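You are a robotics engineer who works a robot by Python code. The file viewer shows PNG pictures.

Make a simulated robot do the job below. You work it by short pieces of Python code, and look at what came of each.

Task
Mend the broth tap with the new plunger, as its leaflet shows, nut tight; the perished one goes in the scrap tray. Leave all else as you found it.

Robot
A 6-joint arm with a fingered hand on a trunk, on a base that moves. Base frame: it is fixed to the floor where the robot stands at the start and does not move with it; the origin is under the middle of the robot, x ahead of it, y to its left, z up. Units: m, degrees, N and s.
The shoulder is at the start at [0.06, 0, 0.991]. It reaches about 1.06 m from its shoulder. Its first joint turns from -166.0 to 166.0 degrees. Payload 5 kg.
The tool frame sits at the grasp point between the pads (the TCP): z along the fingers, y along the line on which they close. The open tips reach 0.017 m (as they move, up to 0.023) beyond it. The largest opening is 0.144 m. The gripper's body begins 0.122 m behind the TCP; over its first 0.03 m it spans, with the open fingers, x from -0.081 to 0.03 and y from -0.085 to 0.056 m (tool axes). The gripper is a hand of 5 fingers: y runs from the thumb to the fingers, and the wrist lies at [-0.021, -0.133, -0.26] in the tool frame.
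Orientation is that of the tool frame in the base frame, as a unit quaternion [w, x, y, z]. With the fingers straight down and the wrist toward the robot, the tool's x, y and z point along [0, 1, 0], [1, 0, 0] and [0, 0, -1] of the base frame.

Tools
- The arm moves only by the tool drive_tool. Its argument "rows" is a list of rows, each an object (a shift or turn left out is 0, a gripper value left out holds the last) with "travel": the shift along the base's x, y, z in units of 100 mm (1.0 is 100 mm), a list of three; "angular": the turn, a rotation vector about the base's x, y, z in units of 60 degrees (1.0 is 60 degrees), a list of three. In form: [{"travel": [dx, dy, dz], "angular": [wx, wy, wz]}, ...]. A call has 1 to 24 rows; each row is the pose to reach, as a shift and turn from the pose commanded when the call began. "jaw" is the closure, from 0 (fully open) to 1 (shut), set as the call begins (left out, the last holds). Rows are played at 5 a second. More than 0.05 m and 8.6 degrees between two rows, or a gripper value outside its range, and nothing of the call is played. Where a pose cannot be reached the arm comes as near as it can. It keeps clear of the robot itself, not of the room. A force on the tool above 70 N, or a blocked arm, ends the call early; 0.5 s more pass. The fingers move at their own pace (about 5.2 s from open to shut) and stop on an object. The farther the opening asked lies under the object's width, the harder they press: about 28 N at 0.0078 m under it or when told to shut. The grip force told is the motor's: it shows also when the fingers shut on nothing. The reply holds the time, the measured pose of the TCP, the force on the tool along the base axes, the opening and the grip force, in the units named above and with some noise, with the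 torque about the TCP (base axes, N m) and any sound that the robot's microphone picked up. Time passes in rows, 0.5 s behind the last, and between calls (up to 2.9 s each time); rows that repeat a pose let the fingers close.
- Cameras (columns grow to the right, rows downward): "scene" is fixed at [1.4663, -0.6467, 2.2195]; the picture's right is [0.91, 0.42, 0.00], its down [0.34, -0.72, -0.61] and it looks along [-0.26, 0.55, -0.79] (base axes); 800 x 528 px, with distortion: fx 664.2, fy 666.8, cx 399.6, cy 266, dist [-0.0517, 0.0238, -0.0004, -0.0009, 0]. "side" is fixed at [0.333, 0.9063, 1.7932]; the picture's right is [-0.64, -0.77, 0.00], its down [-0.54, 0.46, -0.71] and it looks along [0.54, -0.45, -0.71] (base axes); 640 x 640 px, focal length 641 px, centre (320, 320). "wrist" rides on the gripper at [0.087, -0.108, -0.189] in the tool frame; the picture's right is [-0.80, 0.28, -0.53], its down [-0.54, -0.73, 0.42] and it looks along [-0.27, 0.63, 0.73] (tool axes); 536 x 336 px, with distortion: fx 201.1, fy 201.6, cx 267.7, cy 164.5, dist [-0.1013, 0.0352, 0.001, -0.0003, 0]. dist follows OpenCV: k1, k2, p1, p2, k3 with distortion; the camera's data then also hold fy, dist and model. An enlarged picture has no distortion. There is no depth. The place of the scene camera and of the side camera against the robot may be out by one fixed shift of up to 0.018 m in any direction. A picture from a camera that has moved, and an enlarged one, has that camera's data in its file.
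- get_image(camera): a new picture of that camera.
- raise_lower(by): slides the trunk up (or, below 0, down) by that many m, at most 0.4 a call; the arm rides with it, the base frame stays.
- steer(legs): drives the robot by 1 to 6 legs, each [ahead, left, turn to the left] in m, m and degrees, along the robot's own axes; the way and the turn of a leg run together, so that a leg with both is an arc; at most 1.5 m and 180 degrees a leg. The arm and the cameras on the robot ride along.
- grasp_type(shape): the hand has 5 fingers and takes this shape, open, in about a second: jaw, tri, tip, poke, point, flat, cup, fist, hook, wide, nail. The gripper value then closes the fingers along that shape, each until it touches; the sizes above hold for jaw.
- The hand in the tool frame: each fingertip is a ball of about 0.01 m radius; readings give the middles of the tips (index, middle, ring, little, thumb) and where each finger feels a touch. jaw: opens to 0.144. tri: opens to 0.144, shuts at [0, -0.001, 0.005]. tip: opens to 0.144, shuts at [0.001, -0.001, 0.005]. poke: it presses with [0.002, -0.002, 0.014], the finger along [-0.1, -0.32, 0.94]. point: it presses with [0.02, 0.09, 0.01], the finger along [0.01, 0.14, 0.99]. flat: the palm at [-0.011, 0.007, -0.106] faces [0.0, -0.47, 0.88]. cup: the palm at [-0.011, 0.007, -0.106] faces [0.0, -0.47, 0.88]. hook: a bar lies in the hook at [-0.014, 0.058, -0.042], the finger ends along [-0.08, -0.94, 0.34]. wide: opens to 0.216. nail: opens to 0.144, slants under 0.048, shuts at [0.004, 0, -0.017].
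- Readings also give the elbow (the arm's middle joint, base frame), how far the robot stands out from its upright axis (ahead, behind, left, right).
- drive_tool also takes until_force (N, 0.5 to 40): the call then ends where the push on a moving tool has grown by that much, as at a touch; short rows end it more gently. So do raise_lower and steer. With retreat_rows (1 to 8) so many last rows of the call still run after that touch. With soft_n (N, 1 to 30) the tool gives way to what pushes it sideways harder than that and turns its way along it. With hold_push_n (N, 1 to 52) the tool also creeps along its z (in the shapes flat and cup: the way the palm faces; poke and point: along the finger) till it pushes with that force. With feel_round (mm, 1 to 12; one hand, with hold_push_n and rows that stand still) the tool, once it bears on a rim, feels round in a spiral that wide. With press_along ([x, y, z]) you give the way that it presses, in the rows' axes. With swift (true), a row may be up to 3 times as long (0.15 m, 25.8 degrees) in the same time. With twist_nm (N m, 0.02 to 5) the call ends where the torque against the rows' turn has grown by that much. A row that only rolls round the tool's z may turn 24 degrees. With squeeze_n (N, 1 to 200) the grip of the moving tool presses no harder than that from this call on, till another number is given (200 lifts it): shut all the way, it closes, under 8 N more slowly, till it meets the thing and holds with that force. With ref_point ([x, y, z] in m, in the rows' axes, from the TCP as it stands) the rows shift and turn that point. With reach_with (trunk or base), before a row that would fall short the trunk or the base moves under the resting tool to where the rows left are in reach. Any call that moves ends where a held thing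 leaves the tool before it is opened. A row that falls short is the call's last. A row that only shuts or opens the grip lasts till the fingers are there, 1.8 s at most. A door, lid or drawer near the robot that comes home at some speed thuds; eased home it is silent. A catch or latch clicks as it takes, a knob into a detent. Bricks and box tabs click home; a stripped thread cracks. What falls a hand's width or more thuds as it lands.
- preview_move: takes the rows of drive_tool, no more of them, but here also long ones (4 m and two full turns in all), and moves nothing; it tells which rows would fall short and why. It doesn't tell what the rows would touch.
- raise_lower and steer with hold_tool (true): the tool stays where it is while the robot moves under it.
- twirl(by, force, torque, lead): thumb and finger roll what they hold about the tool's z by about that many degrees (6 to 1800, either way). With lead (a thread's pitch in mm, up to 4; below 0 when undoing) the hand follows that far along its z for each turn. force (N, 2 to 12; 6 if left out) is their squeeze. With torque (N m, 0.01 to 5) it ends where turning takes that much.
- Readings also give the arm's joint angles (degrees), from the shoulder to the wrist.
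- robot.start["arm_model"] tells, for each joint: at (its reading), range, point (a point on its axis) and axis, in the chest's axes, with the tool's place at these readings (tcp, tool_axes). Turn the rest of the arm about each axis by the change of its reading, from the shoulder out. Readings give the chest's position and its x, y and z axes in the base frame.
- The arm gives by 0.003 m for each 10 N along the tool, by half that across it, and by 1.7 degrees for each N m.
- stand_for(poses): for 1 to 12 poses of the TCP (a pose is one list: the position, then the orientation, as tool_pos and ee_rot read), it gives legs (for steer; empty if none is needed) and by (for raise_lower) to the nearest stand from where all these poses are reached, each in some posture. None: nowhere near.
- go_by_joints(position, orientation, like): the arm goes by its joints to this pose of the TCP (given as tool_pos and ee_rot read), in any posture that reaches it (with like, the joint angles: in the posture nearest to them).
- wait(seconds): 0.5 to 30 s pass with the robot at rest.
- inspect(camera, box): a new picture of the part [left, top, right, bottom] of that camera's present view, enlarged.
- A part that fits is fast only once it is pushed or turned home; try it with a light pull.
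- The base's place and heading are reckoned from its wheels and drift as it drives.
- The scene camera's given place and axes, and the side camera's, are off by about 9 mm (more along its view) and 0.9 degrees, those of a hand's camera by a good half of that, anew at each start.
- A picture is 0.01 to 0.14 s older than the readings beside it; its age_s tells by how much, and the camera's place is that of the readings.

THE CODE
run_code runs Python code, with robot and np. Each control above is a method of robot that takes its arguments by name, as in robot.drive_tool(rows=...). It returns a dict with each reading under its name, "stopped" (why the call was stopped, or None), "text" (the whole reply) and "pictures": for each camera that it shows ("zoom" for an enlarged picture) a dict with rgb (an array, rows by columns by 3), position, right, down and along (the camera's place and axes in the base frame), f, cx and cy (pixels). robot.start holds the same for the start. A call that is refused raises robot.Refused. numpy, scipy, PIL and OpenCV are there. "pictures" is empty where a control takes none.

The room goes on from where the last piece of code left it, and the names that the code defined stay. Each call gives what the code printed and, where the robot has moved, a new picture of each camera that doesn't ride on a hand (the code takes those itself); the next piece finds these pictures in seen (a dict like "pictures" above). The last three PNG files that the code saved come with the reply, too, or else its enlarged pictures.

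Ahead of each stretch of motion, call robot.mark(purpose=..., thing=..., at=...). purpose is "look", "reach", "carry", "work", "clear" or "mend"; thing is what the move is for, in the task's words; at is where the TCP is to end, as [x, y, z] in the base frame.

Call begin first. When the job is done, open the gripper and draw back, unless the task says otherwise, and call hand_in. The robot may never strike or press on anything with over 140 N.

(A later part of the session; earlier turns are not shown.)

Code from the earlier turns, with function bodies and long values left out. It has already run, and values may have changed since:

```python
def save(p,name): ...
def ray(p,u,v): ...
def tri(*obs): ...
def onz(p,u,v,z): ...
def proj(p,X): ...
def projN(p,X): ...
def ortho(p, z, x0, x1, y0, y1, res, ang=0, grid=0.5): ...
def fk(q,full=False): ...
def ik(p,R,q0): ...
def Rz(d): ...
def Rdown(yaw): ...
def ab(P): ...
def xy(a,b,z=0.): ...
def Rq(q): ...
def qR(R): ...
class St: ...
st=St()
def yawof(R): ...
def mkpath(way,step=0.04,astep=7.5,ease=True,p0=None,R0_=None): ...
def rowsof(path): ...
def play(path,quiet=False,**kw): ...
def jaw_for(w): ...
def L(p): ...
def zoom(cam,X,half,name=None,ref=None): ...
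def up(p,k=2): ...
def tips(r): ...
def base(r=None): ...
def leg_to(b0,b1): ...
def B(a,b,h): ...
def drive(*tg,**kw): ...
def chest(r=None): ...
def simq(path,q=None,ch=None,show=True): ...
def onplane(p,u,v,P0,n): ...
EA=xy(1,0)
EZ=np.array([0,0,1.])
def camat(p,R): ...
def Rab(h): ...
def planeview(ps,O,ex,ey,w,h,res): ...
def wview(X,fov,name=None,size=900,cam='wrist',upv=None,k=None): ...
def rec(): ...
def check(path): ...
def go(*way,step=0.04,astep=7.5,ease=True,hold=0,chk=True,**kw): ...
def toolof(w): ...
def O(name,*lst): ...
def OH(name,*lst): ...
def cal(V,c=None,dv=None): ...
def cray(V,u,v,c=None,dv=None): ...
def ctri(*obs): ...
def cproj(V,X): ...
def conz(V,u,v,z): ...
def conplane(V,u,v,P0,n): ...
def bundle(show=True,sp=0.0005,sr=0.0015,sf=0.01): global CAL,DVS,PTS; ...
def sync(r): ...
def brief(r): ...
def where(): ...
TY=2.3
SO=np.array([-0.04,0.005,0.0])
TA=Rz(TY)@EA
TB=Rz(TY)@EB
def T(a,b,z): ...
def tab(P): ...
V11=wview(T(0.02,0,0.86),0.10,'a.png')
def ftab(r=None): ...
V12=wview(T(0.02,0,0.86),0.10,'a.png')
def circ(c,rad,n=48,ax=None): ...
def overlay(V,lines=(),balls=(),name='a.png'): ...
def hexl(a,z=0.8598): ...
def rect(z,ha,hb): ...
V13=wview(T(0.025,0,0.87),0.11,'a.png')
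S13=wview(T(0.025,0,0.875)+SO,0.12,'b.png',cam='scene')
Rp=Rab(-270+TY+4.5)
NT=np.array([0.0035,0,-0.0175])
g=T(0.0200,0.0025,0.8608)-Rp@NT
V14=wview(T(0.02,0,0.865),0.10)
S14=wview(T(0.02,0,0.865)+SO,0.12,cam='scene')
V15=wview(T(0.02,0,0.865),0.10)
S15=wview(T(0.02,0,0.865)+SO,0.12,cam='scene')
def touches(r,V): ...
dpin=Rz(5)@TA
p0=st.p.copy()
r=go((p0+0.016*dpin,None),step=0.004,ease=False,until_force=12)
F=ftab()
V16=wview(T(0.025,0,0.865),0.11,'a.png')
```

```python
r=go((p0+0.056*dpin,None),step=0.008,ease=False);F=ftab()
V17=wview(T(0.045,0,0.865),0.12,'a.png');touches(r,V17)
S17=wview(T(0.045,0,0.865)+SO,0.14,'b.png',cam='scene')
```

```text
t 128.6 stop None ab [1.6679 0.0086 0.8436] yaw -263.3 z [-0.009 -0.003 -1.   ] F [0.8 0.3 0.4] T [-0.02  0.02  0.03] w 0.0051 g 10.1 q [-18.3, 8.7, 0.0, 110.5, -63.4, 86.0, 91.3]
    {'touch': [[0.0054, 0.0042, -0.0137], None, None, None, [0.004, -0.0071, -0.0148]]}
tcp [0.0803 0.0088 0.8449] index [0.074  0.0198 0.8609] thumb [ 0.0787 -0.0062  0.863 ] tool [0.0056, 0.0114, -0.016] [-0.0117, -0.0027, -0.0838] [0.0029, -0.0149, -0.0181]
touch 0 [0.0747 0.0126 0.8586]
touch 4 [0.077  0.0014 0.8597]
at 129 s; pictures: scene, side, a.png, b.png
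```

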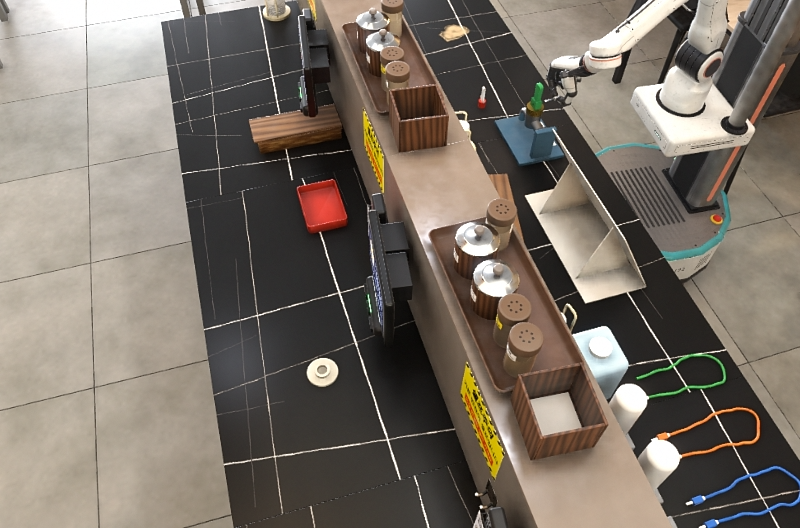

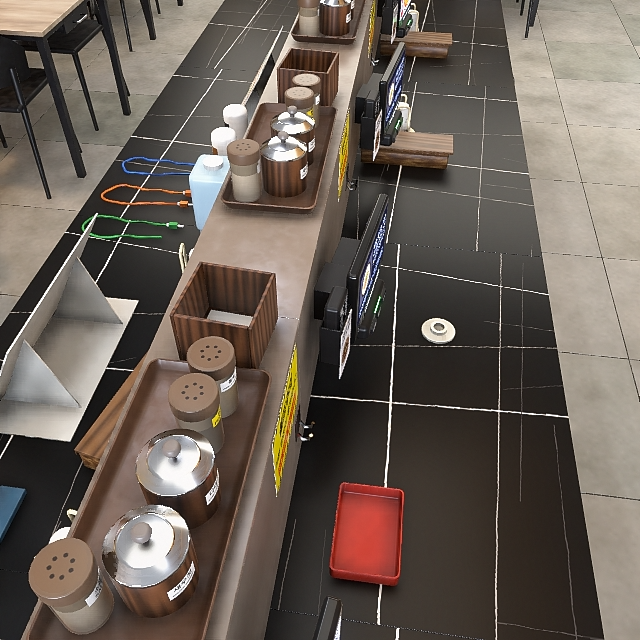

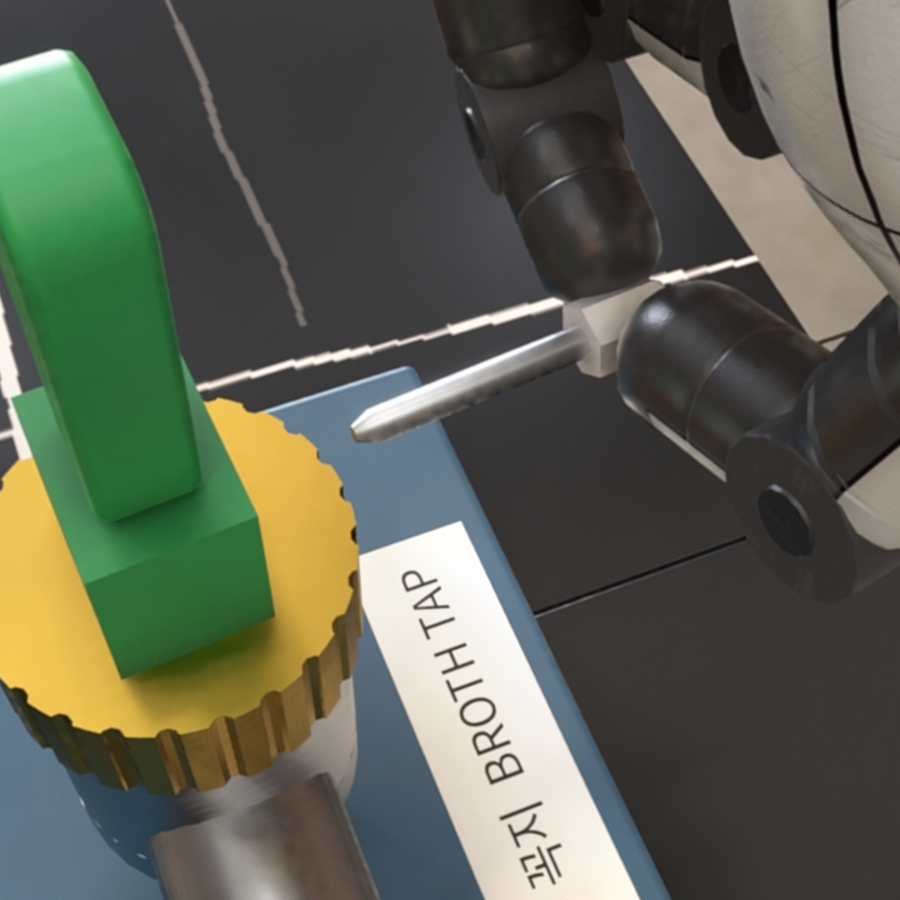

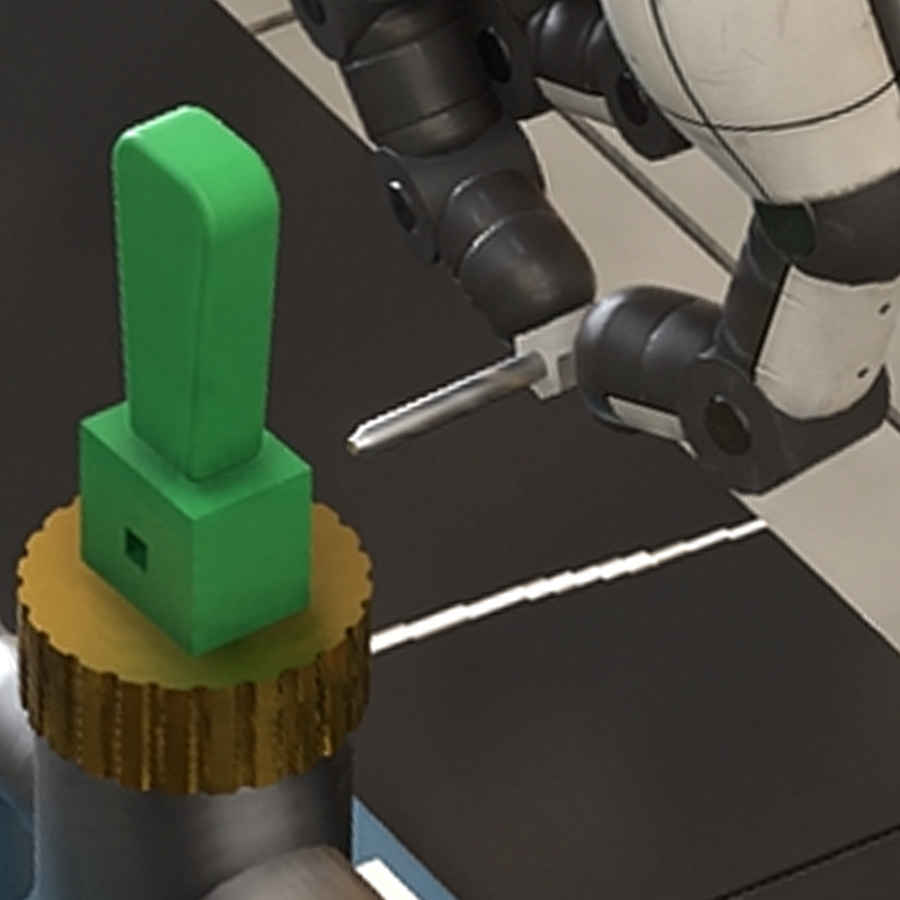

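```python
t,e=ctri((V17,353,432),(S17,351,447));print('tip',tab(t),V17['tR'].T@(t-V17['tp']),e)
PINP=xy(1.68,0.32,0.6955)
robot.mark(purpose='carry',thing='pin',at=L(PINP))
r=go((xy(1.68,0.15,0.835),None),(xy(1.68,0.30,0.76),Rab(-270)),(PINP+[0,0,0.012],None));where()
r=go((PINP+[0,0,-0.012],None),step=0.002,ease=False,until_force=2.5);where();print(r['fingertips'])
V18=wview(st.p-0.02*EA+0.012*EZ,0.12,'a.png')
```

```text
tip [0.0295 0.0026 0.8588] [ 0.0512 -0.0023 -0.0135] [0.0007, 0.0007]
t 131.3 stop None ab [1.6829 0.3208 0.7084] yaw -270.3 z [-0.003 -0.007 -1.   ] F [-0.1 -0.2  0. ] T [ 0.01  0.02 -0.02] w 0.0047 g 10.0 q [19.5, 22.4, 0.0, 113.8, -67.4, 50.7, 96.8]
    {'touch': [[0.0046, 0.004, -0.0129], None, None, None, [0.0035, -0.0063, -0.0128]]}
true ab [1.6814 0.3214 0.7077] cmd [1.68   0.32   0.7075] err mm [1.4 1.4 0.2] rot err [-0.52  0.02 -0.29]
t 133.4 stop stopped in row 8: the force on the tool changed by as much as was asked; the commanded pose now lies on the row's line, as far along as the tool got ab [1.6828 0.3206 0.6943] yaw -270.4 z [-0.005 -0.007 -1.   ] F [0.6 0.1 1.4] T [ 0.01  0.03 -0.01] w 0.0026 g 9.0 q [19.3, 23.9, 0.0, 114.0, -68.7, 49.7, 99.4]
    {'touch': [[0.004, 0.0041, -0.0117], None, None, None, [0.0038, -0.0069, -0.0113]], 'stopped in row 8': "the force on the tool changed by as much as was asked; the commanded pose now lies on the row's line, as far along as the tool got"}
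true ab [1.6809 0.321  0.695 ] cmd [1.6828 0.3206 0.6943] err mm [-1.9  0.4  0.8] rot err [ 0.01 -0.17  0.1 ]
[[0.0044, 0.0112, -0.0154], [-0.0121, -0.0028, -0.0832], [-0.0361, -0.006, -0.0915], [-0.0523, -0.0084, -0.1003], [0.0029, -0.0143, -0.0175]]
at 133 s; pictures: scene, side, a.png
```

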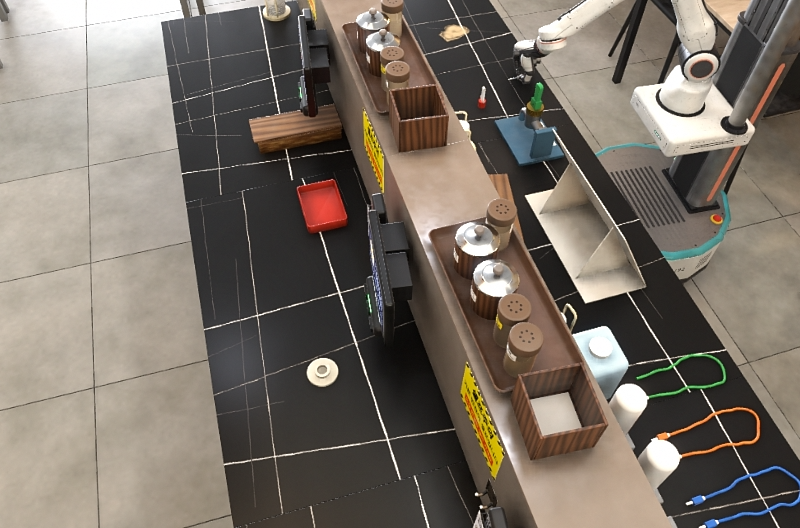

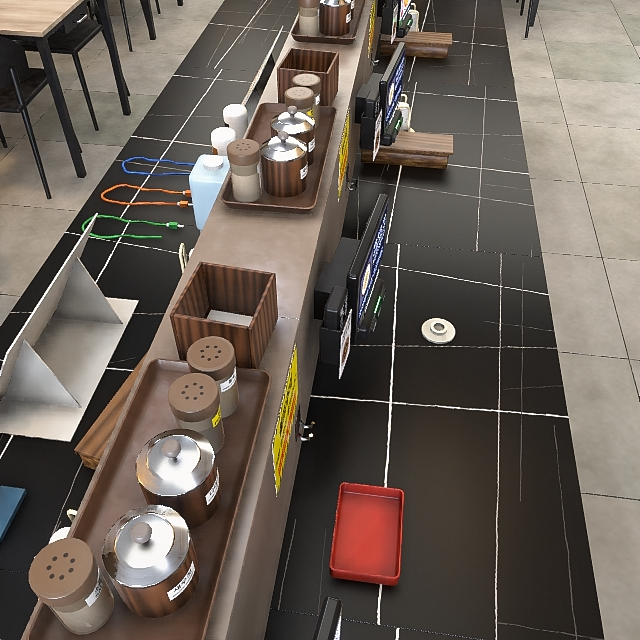

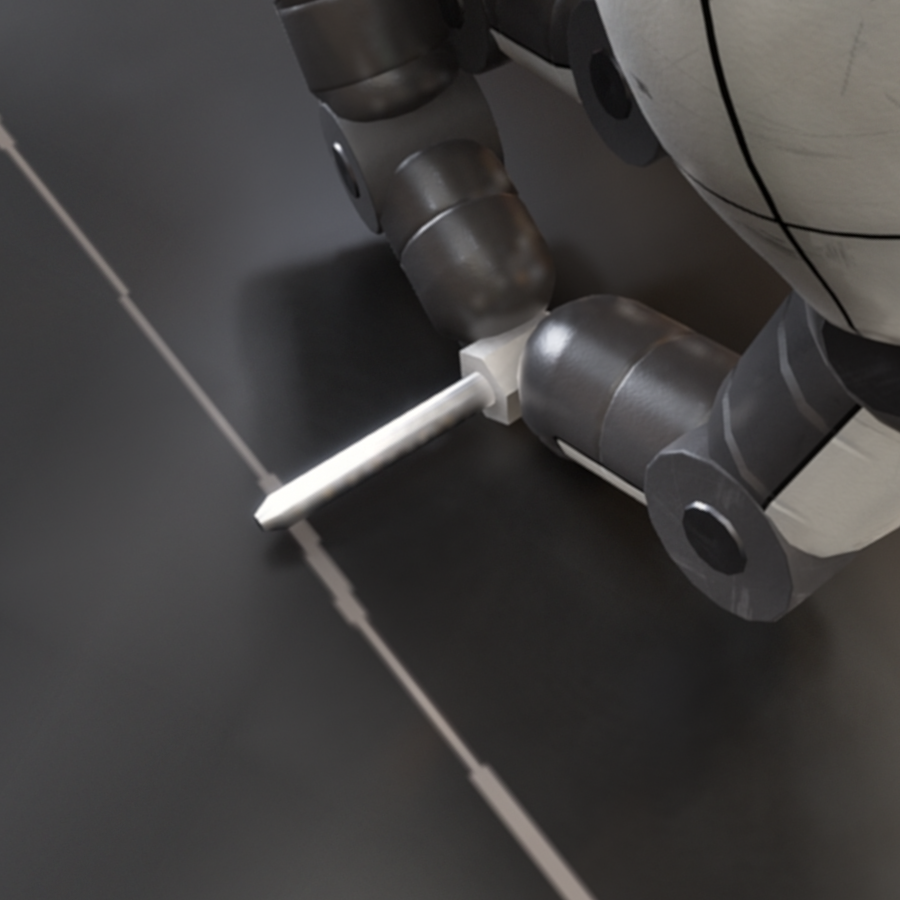

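```python
def blockpose(V,cs,z=0.8742):
    P=[tab(conz(V,*c,z)) for c in cs];e=P[0]-P[1];f=P[2]-P[1]
    print('turn',np.degrees(np.arctan2(-e[0],e[1])).round(1),np.degrees(np.arctan2(f[1],f[0])).round(1),'centre',(P[0]+P[2])/2,'size',np.linalg.norm(e),np.linalg.norm(f))
blockpose(S17,[(80,421),(193,519),(312,468)]);blockpose(V17,[(13,398),(87,584),(257,516)]);blockpose(S17,[(80,421),(193,519),(312,468)],0.873);blockpose(V17,[(13,398),(87,584),(257,516)],0.873)
st.p=PINP.copy();st.p[2]=0.6945;st.R=Rab(-270)
robot.mark(purpose='clear',thing='pin',at=L(st.p+[0,0,0.05]))
r=go((st.p+[0,0,0.0005],None),hold=1,jaw=jaw_for(0.034),chk=False);print(r['fingertips'])
V19=wview(st.p-0.02*EA+0.012*EZ,0.12,'a.png')
Rh=Rab(-180+TY+3)
HG=T(0,0.001,0.917)-Rh@NT
robot.mark(purpose='reach',thing='handle',at=L(HG))
r=go((st.p+[0,0,0.05],None),(xy(1.66,0.24,0.88),Rab(-235)),(xy(1.62,0.12,0.955),Rab(-200)),(HG+[0,0,0.06],Rh),(HG+[0,0,0.045],Rh));F=ftab();where()
V20=wview(T(0,0,0.895),0.15,'b.png')
S20=wview(T(0,0,0.91)+SO,0.16,'c.png',cam='scene')
```

```text
turn 4.0 2.5 centre [-0.0006 -0.0012  0.8742] size 0.029934020409381545 0.022215318270578405
turn 3.5 3.9 centre [-0.0012  0.0002  0.8742] size 0.030319465931596297 0.022033390229687665
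turn 4.0 2.5 centre [0.0002 0.0001 0.873 ] size 0.02996017649402391 0.02223472982095113
turn 3.5 3.9 centre [-0.0011  0.001   0.873 ] size 0.030541472941975865 0.022194724440008317
t 135.3 stop None ab [1.6828 0.3206 0.6943] yaw -270.3 z [-0.002 -0.006 -1.   ] F [-0.2  0.6  0. ] T [ 0.04 -0.02 -0.01] w 0.0341 g 0.0 q [19.3, 23.9, 0.0, 114.0, -68.7, 49.7, 99.4]
[[0.0026, 0.0287, -0.0149], [-0.0135, -0.0054, -0.0674], [-0.0356, -0.01, -0.0788], [-0.0519, -0.012, -0.0882], [0.004, -0.0283, -0.0187]]
t 139.0 stop None ab [1.5875 0.0015 0.9452] yaw -174.8 z [ 0.006  0.001 -1.   ] F [ 0.3  0.5 -0.4] T [ 0.02  0.05 -0.02] w 0.0341 g 0.0 q [1.0, -1.0, 0.0, 106.8, -4.3, 44.1, -23.1]
tcp [0.002  0.0039 0.9448] index [-0.0266 -0.0001  0.9594] thumb [0.0303 0.0013 0.9637] tool [0.0026, 0.0287, -0.0149] [-0.0135, -0.0054, -0.0674] [0.004, -0.0283, -0.0187]
true ab [1.5885 0.002  0.9448] cmd [1.5862 0.0025 0.9445] err mm [ 2.2 -0.5  0.3] rot err [ 0.09 -0.47 -0.1 ]
at 139 s; pictures: scene, side, a.png, b.png, c.png
```

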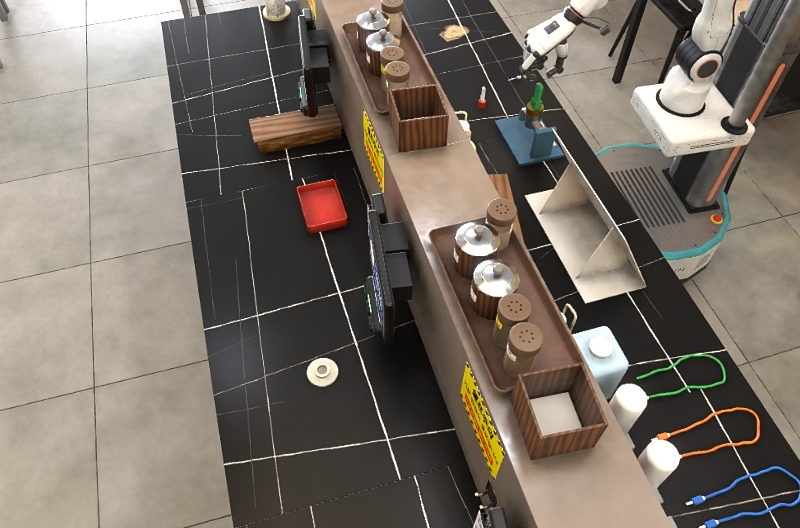

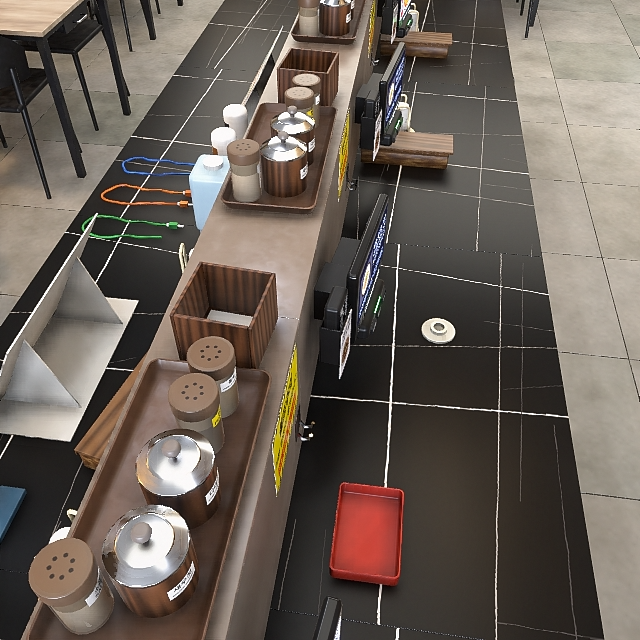

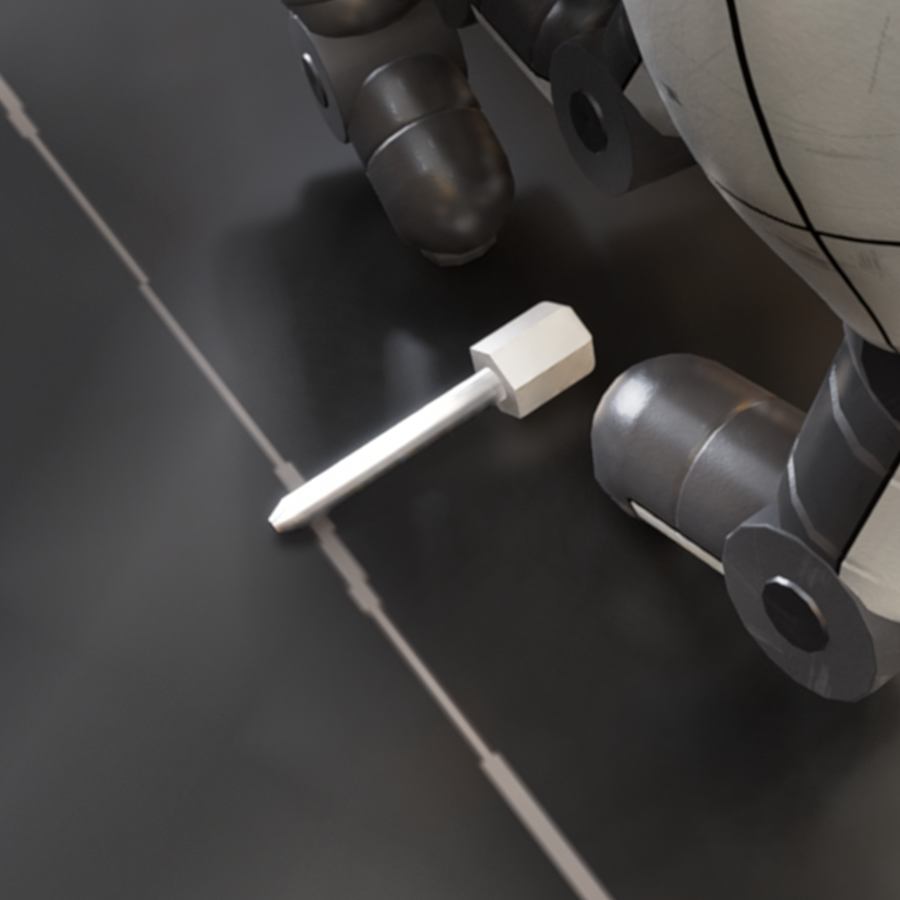

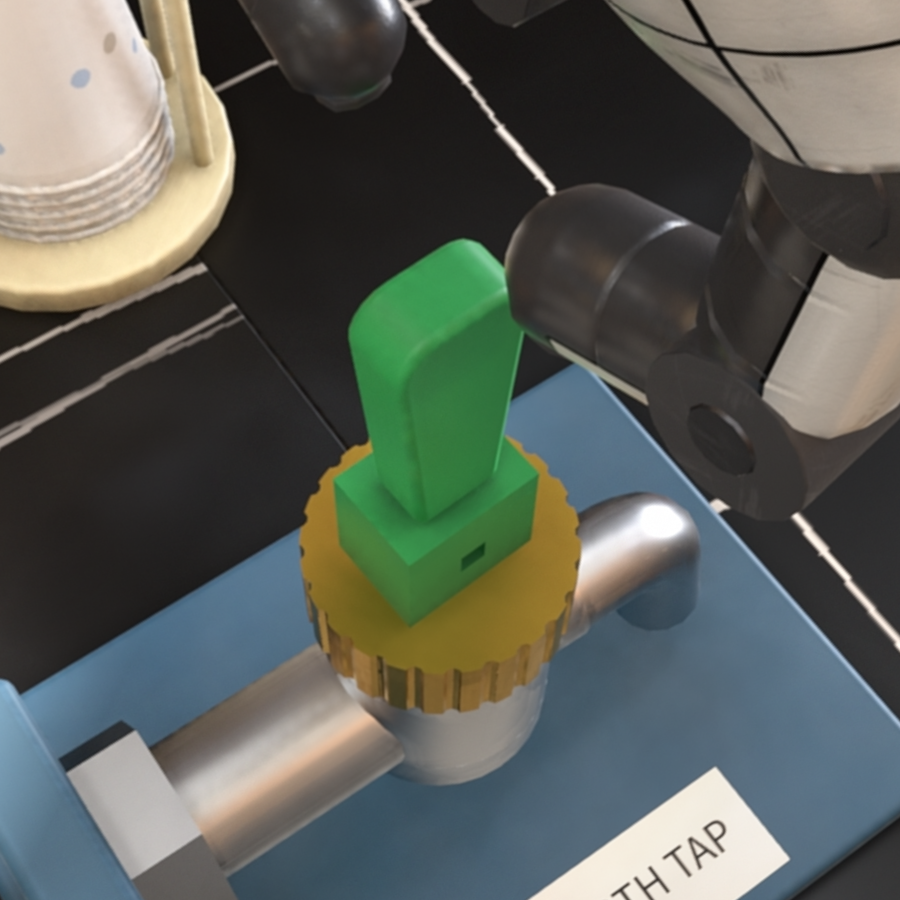

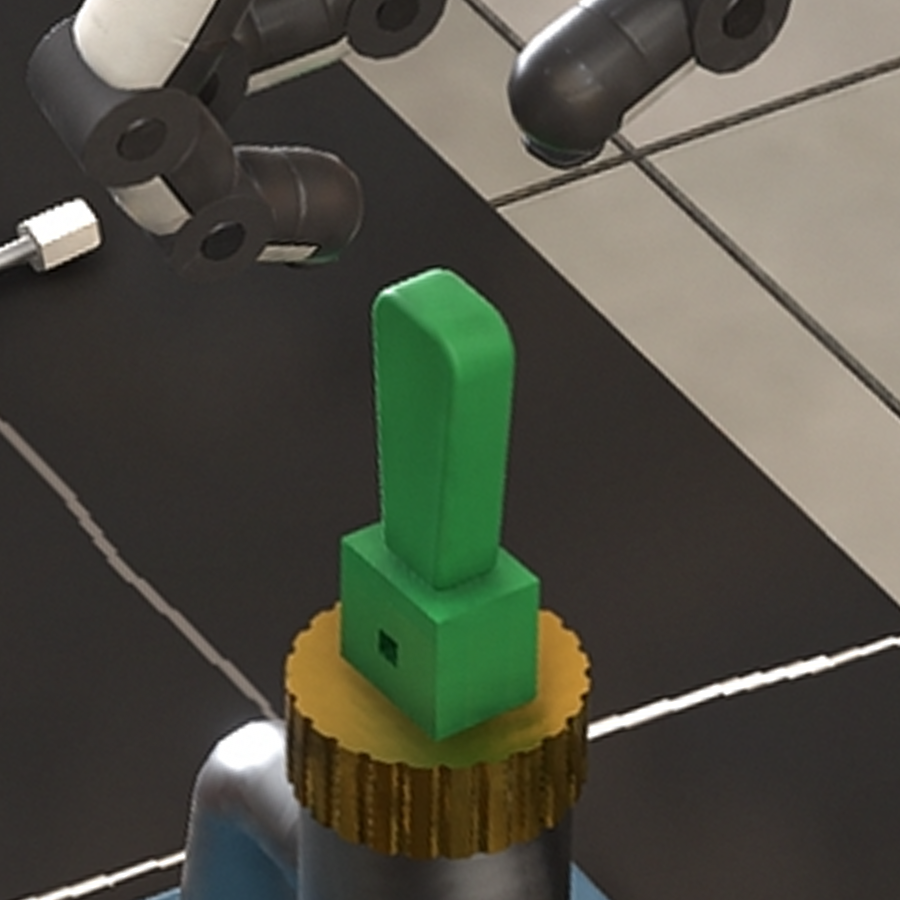

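```python
print(cproj(V20,PTS['L2']),cproj(V20,PTS['L3']),cproj(V20,T(0,0,0.846)))
for a,b in[((334,478),(439,618)),((410,564),(539,578))]:
    t,e=ctri((V20,*a),(S20,*b));print(tab(t),e)
t,e=ctri((V20,430,293),(S20,445,303));print('lever top',tab(t),e)
print('hole',tab(conplane(V20,473,557,T(0.010,0,0),TA)),tab(conplane(S20,387.5,649,T(-0.012,0,0),TA)))
HG=T(-0.0008,0.0005,0.916)-Rh@NT
r=go((HG,Rh),step=0.015);F=ftab();p,R=where()
err=p-HG
r=go((HG-err*[1,1,0]*(np.linalg.norm(err[:2])>0.001),None),hold=5,jaw=1.0,squeeze_n=12,chk=False);F=ftab();where()
V21=wview(T(0,0,0.885),0.13,'a.png');touches(r,V21)
S21=wview(T(0,0,0.89)+SO,0.14,'b.png',cam='scene')
```

```text
[712.5509 750.3448] [786.496 841.561] [440.0101 525.7205]
[-0.0088 -0.017   0.8734] [0.0016, 0.0016]
[ 0.0131 -0.0155  0.8728] [0.0015, 0.0015]
lever top [ 0.0007 -0.0025  0.931 ] [0.0017, 0.0017]
hole [0.01   0.0008 0.8479] [-0.012  -0.0021  0.8584]
t 140.5 stop None ab [1.5879 0.0027 0.8978] yaw -174.8 z [ 0.007 -0.001 -1.   ] F [ 0.6  0.8 -0.4] T [-0.03 -0.   -0.03] w 0.0341 g 0.1 q [1.0, 0.9, 0.0, 111.4, -0.7, 36.5, -22.6]
tcp [0.0008 0.0032 0.8989] index [-0.0279 -0.0008  0.9136] thumb [0.0291 0.0007 0.9178] tool [0.0026, 0.0287, -0.0149] [-0.0135, -0.0054, -0.0674] [0.004, -0.0283, -0.0187]
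true ab [1.5872 0.0012 0.8989] cmd [1.5855 0.002  0.8985] err mm [ 1.8 -0.7  0.4] rot err [ 0.01 -0.47 -0.06]
t 142.2 stop None ab [1.5853 0.0025 0.8988] yaw -174.8 z [ 0.007 -0.001 -1.   ] F [ 0.8  0.1 -0.7] T [-0.01  0.06 -0.01] w 0.0092 g 12.3 q [1.1, 1.2, 0.0, 111.1, -0.8, 36.6, -22.7]
    {'mean force': [0.07, 0.25, 0.2], 'touch': [[0.0025, 0.0049, -0.0153], None, None, None, [0.0024, -0.0096, -0.0184]]}
tcp [-0.0028  0.0032  0.8983] index [-0.0148 -0.003   0.9146] thumb [0.0155 0.0013 0.9176] tool [0.0055, 0.0123, -0.0163] [-0.0122, -0.0045, -0.0727] [0.0028, -0.0182, -0.0192]
true ab [1.5837 0.001  0.8983] cmd [1.5837 0.0027 0.8985] err mm [ 0.  -1.6 -0.2] rot err [-0.   -0.33 -0.05]
touch 0 [-0.0076  0.0004  0.9136]
touch 4 [0.0069 0.0013 0.9168]
at 142 s; pictures: scene, side, a.png, b.png
```

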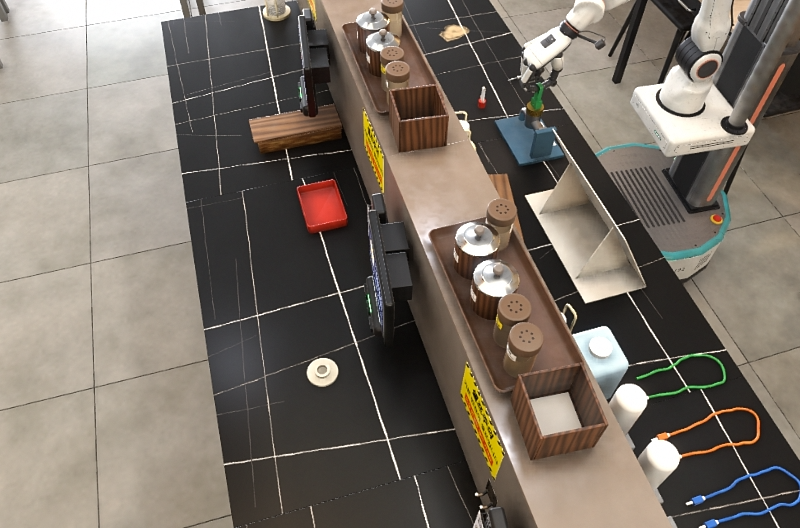

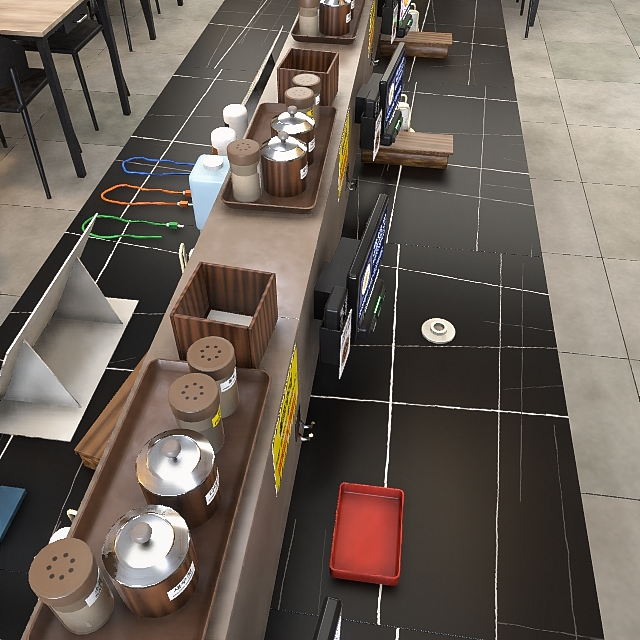

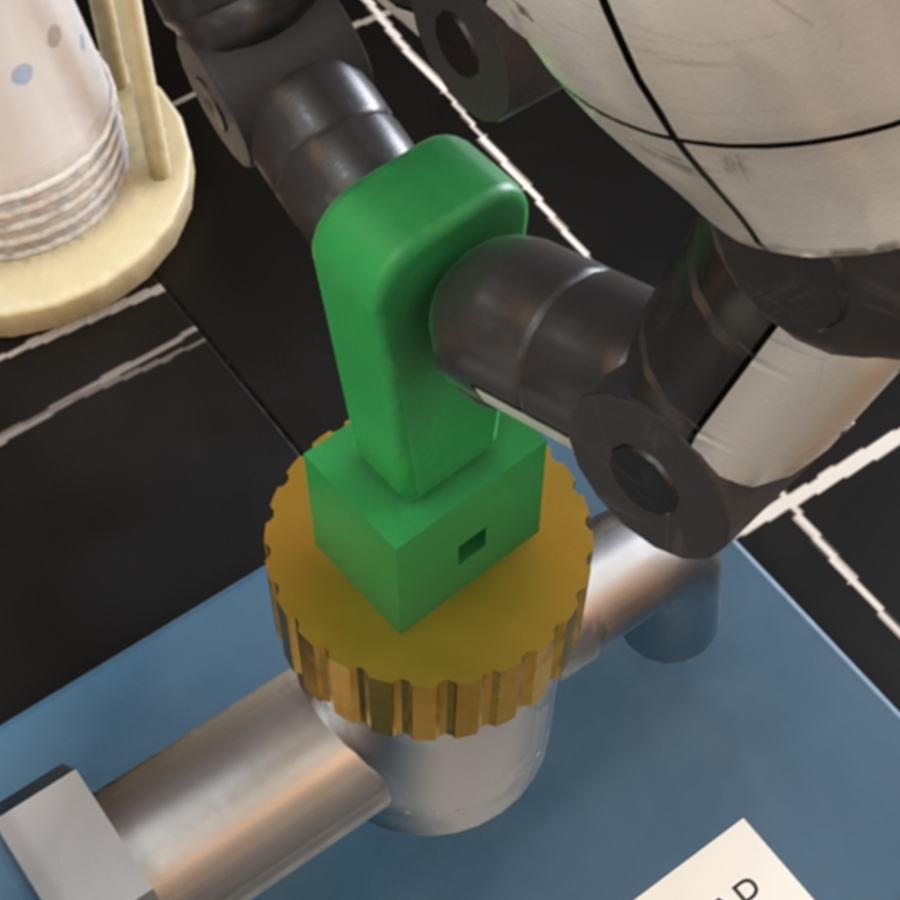

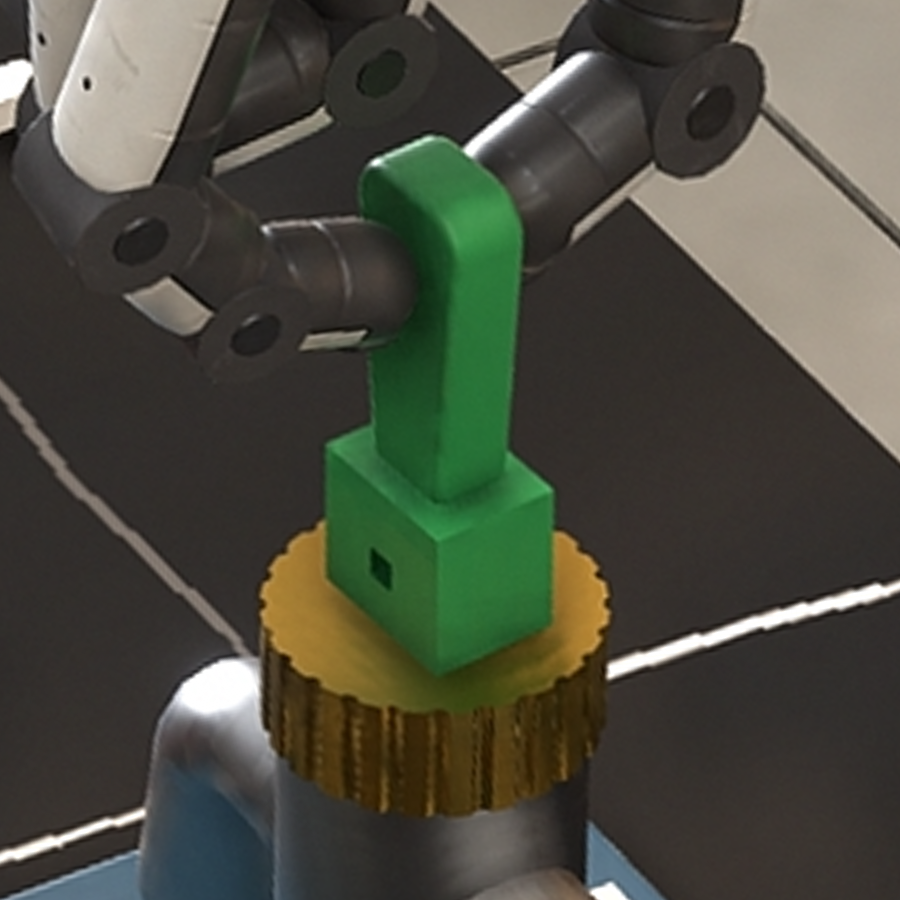

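```python
for Sx,Vx in((S20,V20),(S21,V21),(S13,V13),(S17,V17)):
    print([cproj(Sx,Vx['tp']+Vx['tR']@Vx['tips'][i]).round(0) for i in(0,4)],[cproj(Vx,Vx['tp']+Vx['tR']@Vx['tips'][i]).round(0) for i in(0,4)])
O('L2',(V20,716,767),(V21,744,819));O('L3',(V20,790,860),(V17,461,521));O('hex2',(V20,135,730),(V21,76,770));O('hex3',(V20,200,836));O('hex1',(V20,66,771));O('vx',(V21,787,502))
O('nutc',(V20,441,545),(V21,428,538),(V12,325,555),(V11,304,526),(V13,288,590),(V16,276,562))
bundle(show=['L2','L3','nutc','hex2','vx','tFL','tBR','phead'],sp=0.0007,sr=0.003)
def balls(V): return [(V['tp']+V['tR']@V['tips'][0],0.0095),(V['tp']+V['tR']@V['tips'][4],0.011)]
overlay(S20,[circ(PTS['nutc'],0.0275)],balls(V20),'a.png');overlay(V20,[circ(PTS['nutc'],0.0275)],balls(V20),'b.png');overlay(S13,[],balls(V13),'c.png')
```

```text
[array([314., 222.]), array([585.,  99.])] [array([339.,  33.]), array([593., 276.])]
[array([367., 303.]), array([520., 212.])] [array([364., 207.]), array([525., 320.])]
[array([420., 209.]), array([605., 384.])] [array([425., 158.]), array([651., 393.])]
[array([527., 285.]), array([642., 351.])] [array([592., 249.]), array([702., 360.])]
rms 0.6281379266560349 cal [ 0.0087 -0.007  -0.0011  0.0079 -0.0112  0.0063  0.0462 -0.0218  0.0016
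 -0.0089 -0.0075  0.0374  0.0002  0.0019  0.    ] sd [0.0007 0.0009 0.0013 0.0026 0.002  0.0028 0.0005 0.0019 0.0017 0.0025
 0.0016 0.0017 0.0047 0.0022 1.    ]
[[ 0.0004 -0.0009  0.0004  0.002  -0.0004  0.    ]
 [-0.0007  0.0008 -0.0002 -0.001  -0.0008  0.0002]
 [ 0.0004  0.0002 -0.      0.0006 -0.0001 -0.0014]
 [ 0.0005 -0.0003  0.0003  0.0007  0.0013 -0.0002]
 [-0.0005  0.0003 -0.0002 -0.0012 -0.0008  0.0007]
 [ 0.0005  0.0005  0.0001 -0.0001 -0.0002 -0.0002]
 [-0.0005 -0.0005 -0.0001 -0.0009  0.0013  0.    ]
 [-0.001   0.0008 -0.0009 -0.0006 -0.0003  0.0004]
 [ 0.0003 -0.0003 -0.0002 -0.0002 -0.0013  0.0004]
 [-0.0001 -0.0005 -0.0006 -0.0008  0.0015 -0.0001]
 [-0.0008  0.0016 -0.0005 -0.003  -0.0024 -0.0016]
 [-0.0017 -0.0002 -0.0003  0.0001 -0.0026  0.002 ]
 [ 0.     -0.0009  0.0005  0.0025 -0.     -0.    ]
 [-0.0001  0.0001 -0.0001 -0.      0.      0.0001]
 [-0.0004  0.0002 -0.0002 -0.0001 -0.      0.0001]
 [-0.0007  0.0003 -0.0003 -0.0001 -0.0001  0.0002]
 [-0.0011 -0.0002 -0.0002  0.      0.0001 -0.0002]]
L2 [1.6273 0.0598 0.7163] [0.0004 0.0005 0.0008] [0.1, 0.1, 0.1, 0.1, 0.3]
L3 [1.6572 0.0611 0.7162] [0.0004 0.0005 0.0008] [0.1, 0.1, 0.1, 0.0, 0.2, 0.2, 0.2]
vx [1.5602 0.1341 0.6989] [0.0006 0.0006 0.0011] [0.2, 0.2, 0.1, 0.2, 0.2]
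tFL [ 1.5985 -0.0168  0.8727] [0.0003 0.0004 0.0006] [0.1, 0.2, 0.2, 0.2, 0.1]
tBR [1.575  0.0124 0.873 ] [0.0003 0.0004 0.0005] [0.0, 0.3, 0.3, 0.2, 0.2]
hex2 [ 1.5767 -0.0689  0.8144] [0.0004 0.0005 0.0008] [0.2, 0.2, 0.1, 0.1, 0.0, 0.2]
phead [ 1.6113 -0.001   0.8586] [0.0004 0.0007 0.001 ] [0.1, 0.2, 0.2]
nutc [ 1.5867 -0.0021  0.8446] [0.0003 0.0004 0.0005] [0.2, 0.2, 0.3, 0.5, 0.3, 0.3, 0.0, 0.1, 0.2, 0.2]
[ 0.8  0.3  0.7 -1.   0.7  0.4  1.7  1.2  3.   0.3 -0.2  1.1 -0.6  0.5
  1.9 -2.1]
at 142 s; pictures: a.png, b.png, c.png
```

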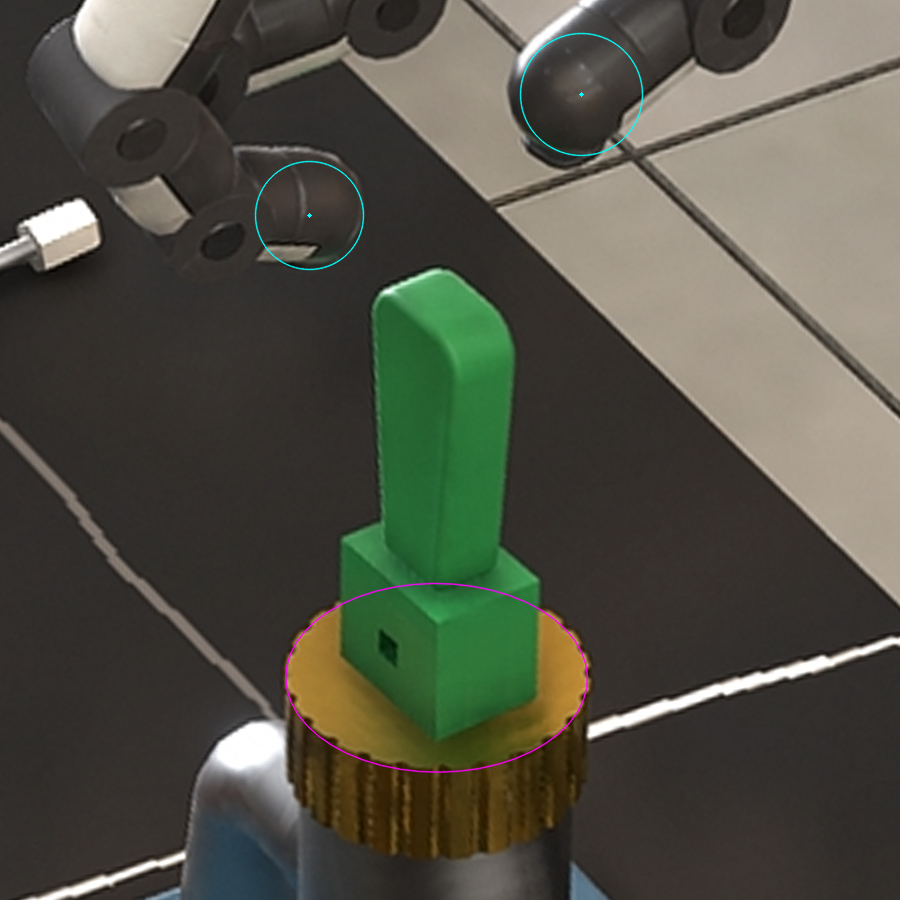

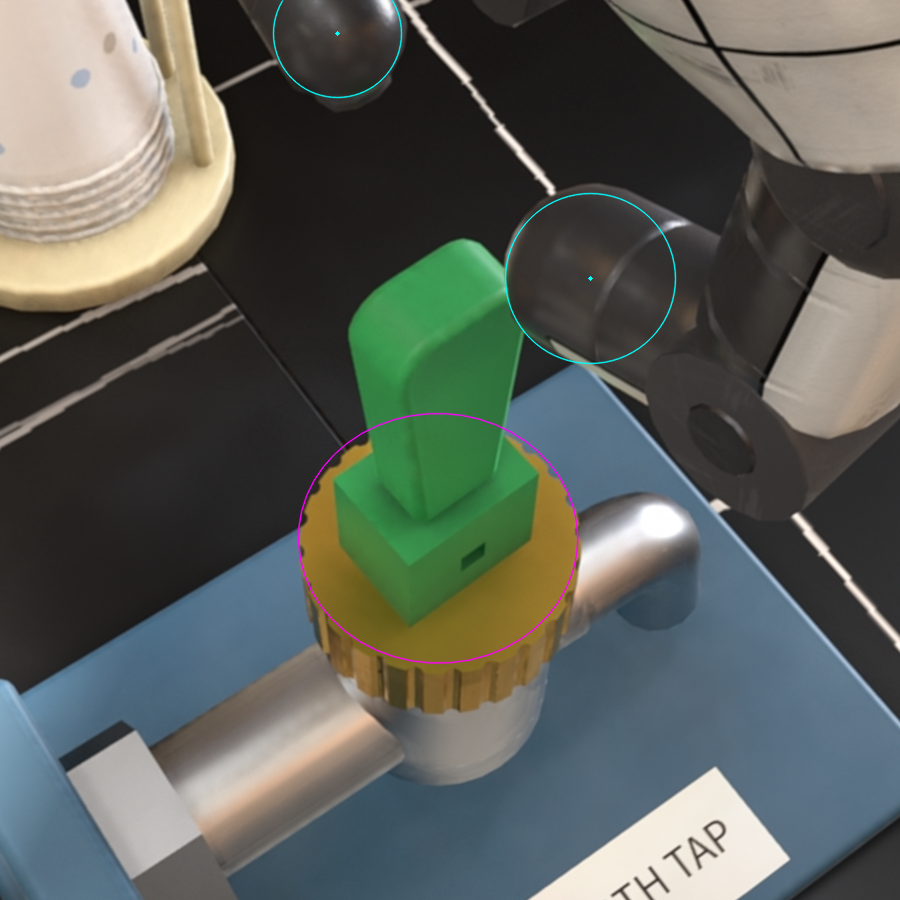

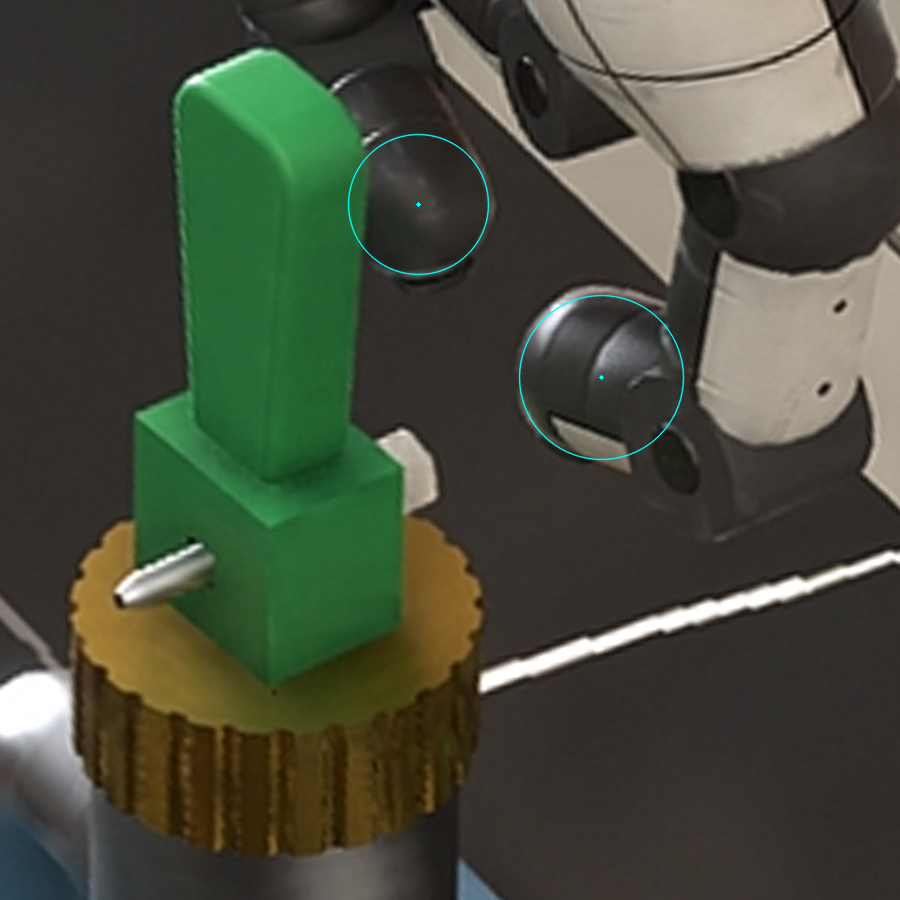

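```python
HP=xy(1.62,0.21,st.p[2]-(0.8450-0.7015))
robot.mark(purpose='carry',thing='handle',at=L(HP))
HG0=(st.p.copy(),st.R.copy())
r=go((st.p+[0,0,0.04],None),step=0.008,ease=False,until_force=8);F=ftab();where()
V22=wview(T(0,0,0.885),0.13,'a.png');touches(r,V22)
S22=wview(T(0,0,0.90)+SO,0.14,'b.png',cam='scene')
```

```text
t 144.3 stop None ab [1.5845 0.004  0.9389] yaw -174.8 z [ 0.004  0.002 -1.   ] F [-0.   0.1 -0.3] T [0.01 0.01 0.04] w 0.0074 g 12.2 q [1.1, -0.4, 0.0, 107.1, -3.7, 43.0, -23.1]
    {'touch': [[0.004, 0.0047, -0.015], None, None, None, [0.0028, -0.0094, -0.0182]]}
tcp [-0.0015  0.0041  0.9385] index [-0.0133 -0.0019  0.9537] thumb [0.0156 0.0023 0.9565] tool [0.0054, 0.012, -0.0152] [-0.0118, -0.0035, -0.0847] [0.0026, -0.0171, -0.0179]
true ab [1.585  0.002  0.9385] cmd [1.5837 0.0027 0.9385] err mm [ 1.3 -0.6  0. ] rot err [-0.02 -0.33 -0.16]
touch 0 [-0.0061 -0.0001  0.9535]
touch 4 [0.0079 0.0018 0.9568]
at 144 s; pictures: scene, side, a.png, b.png
```

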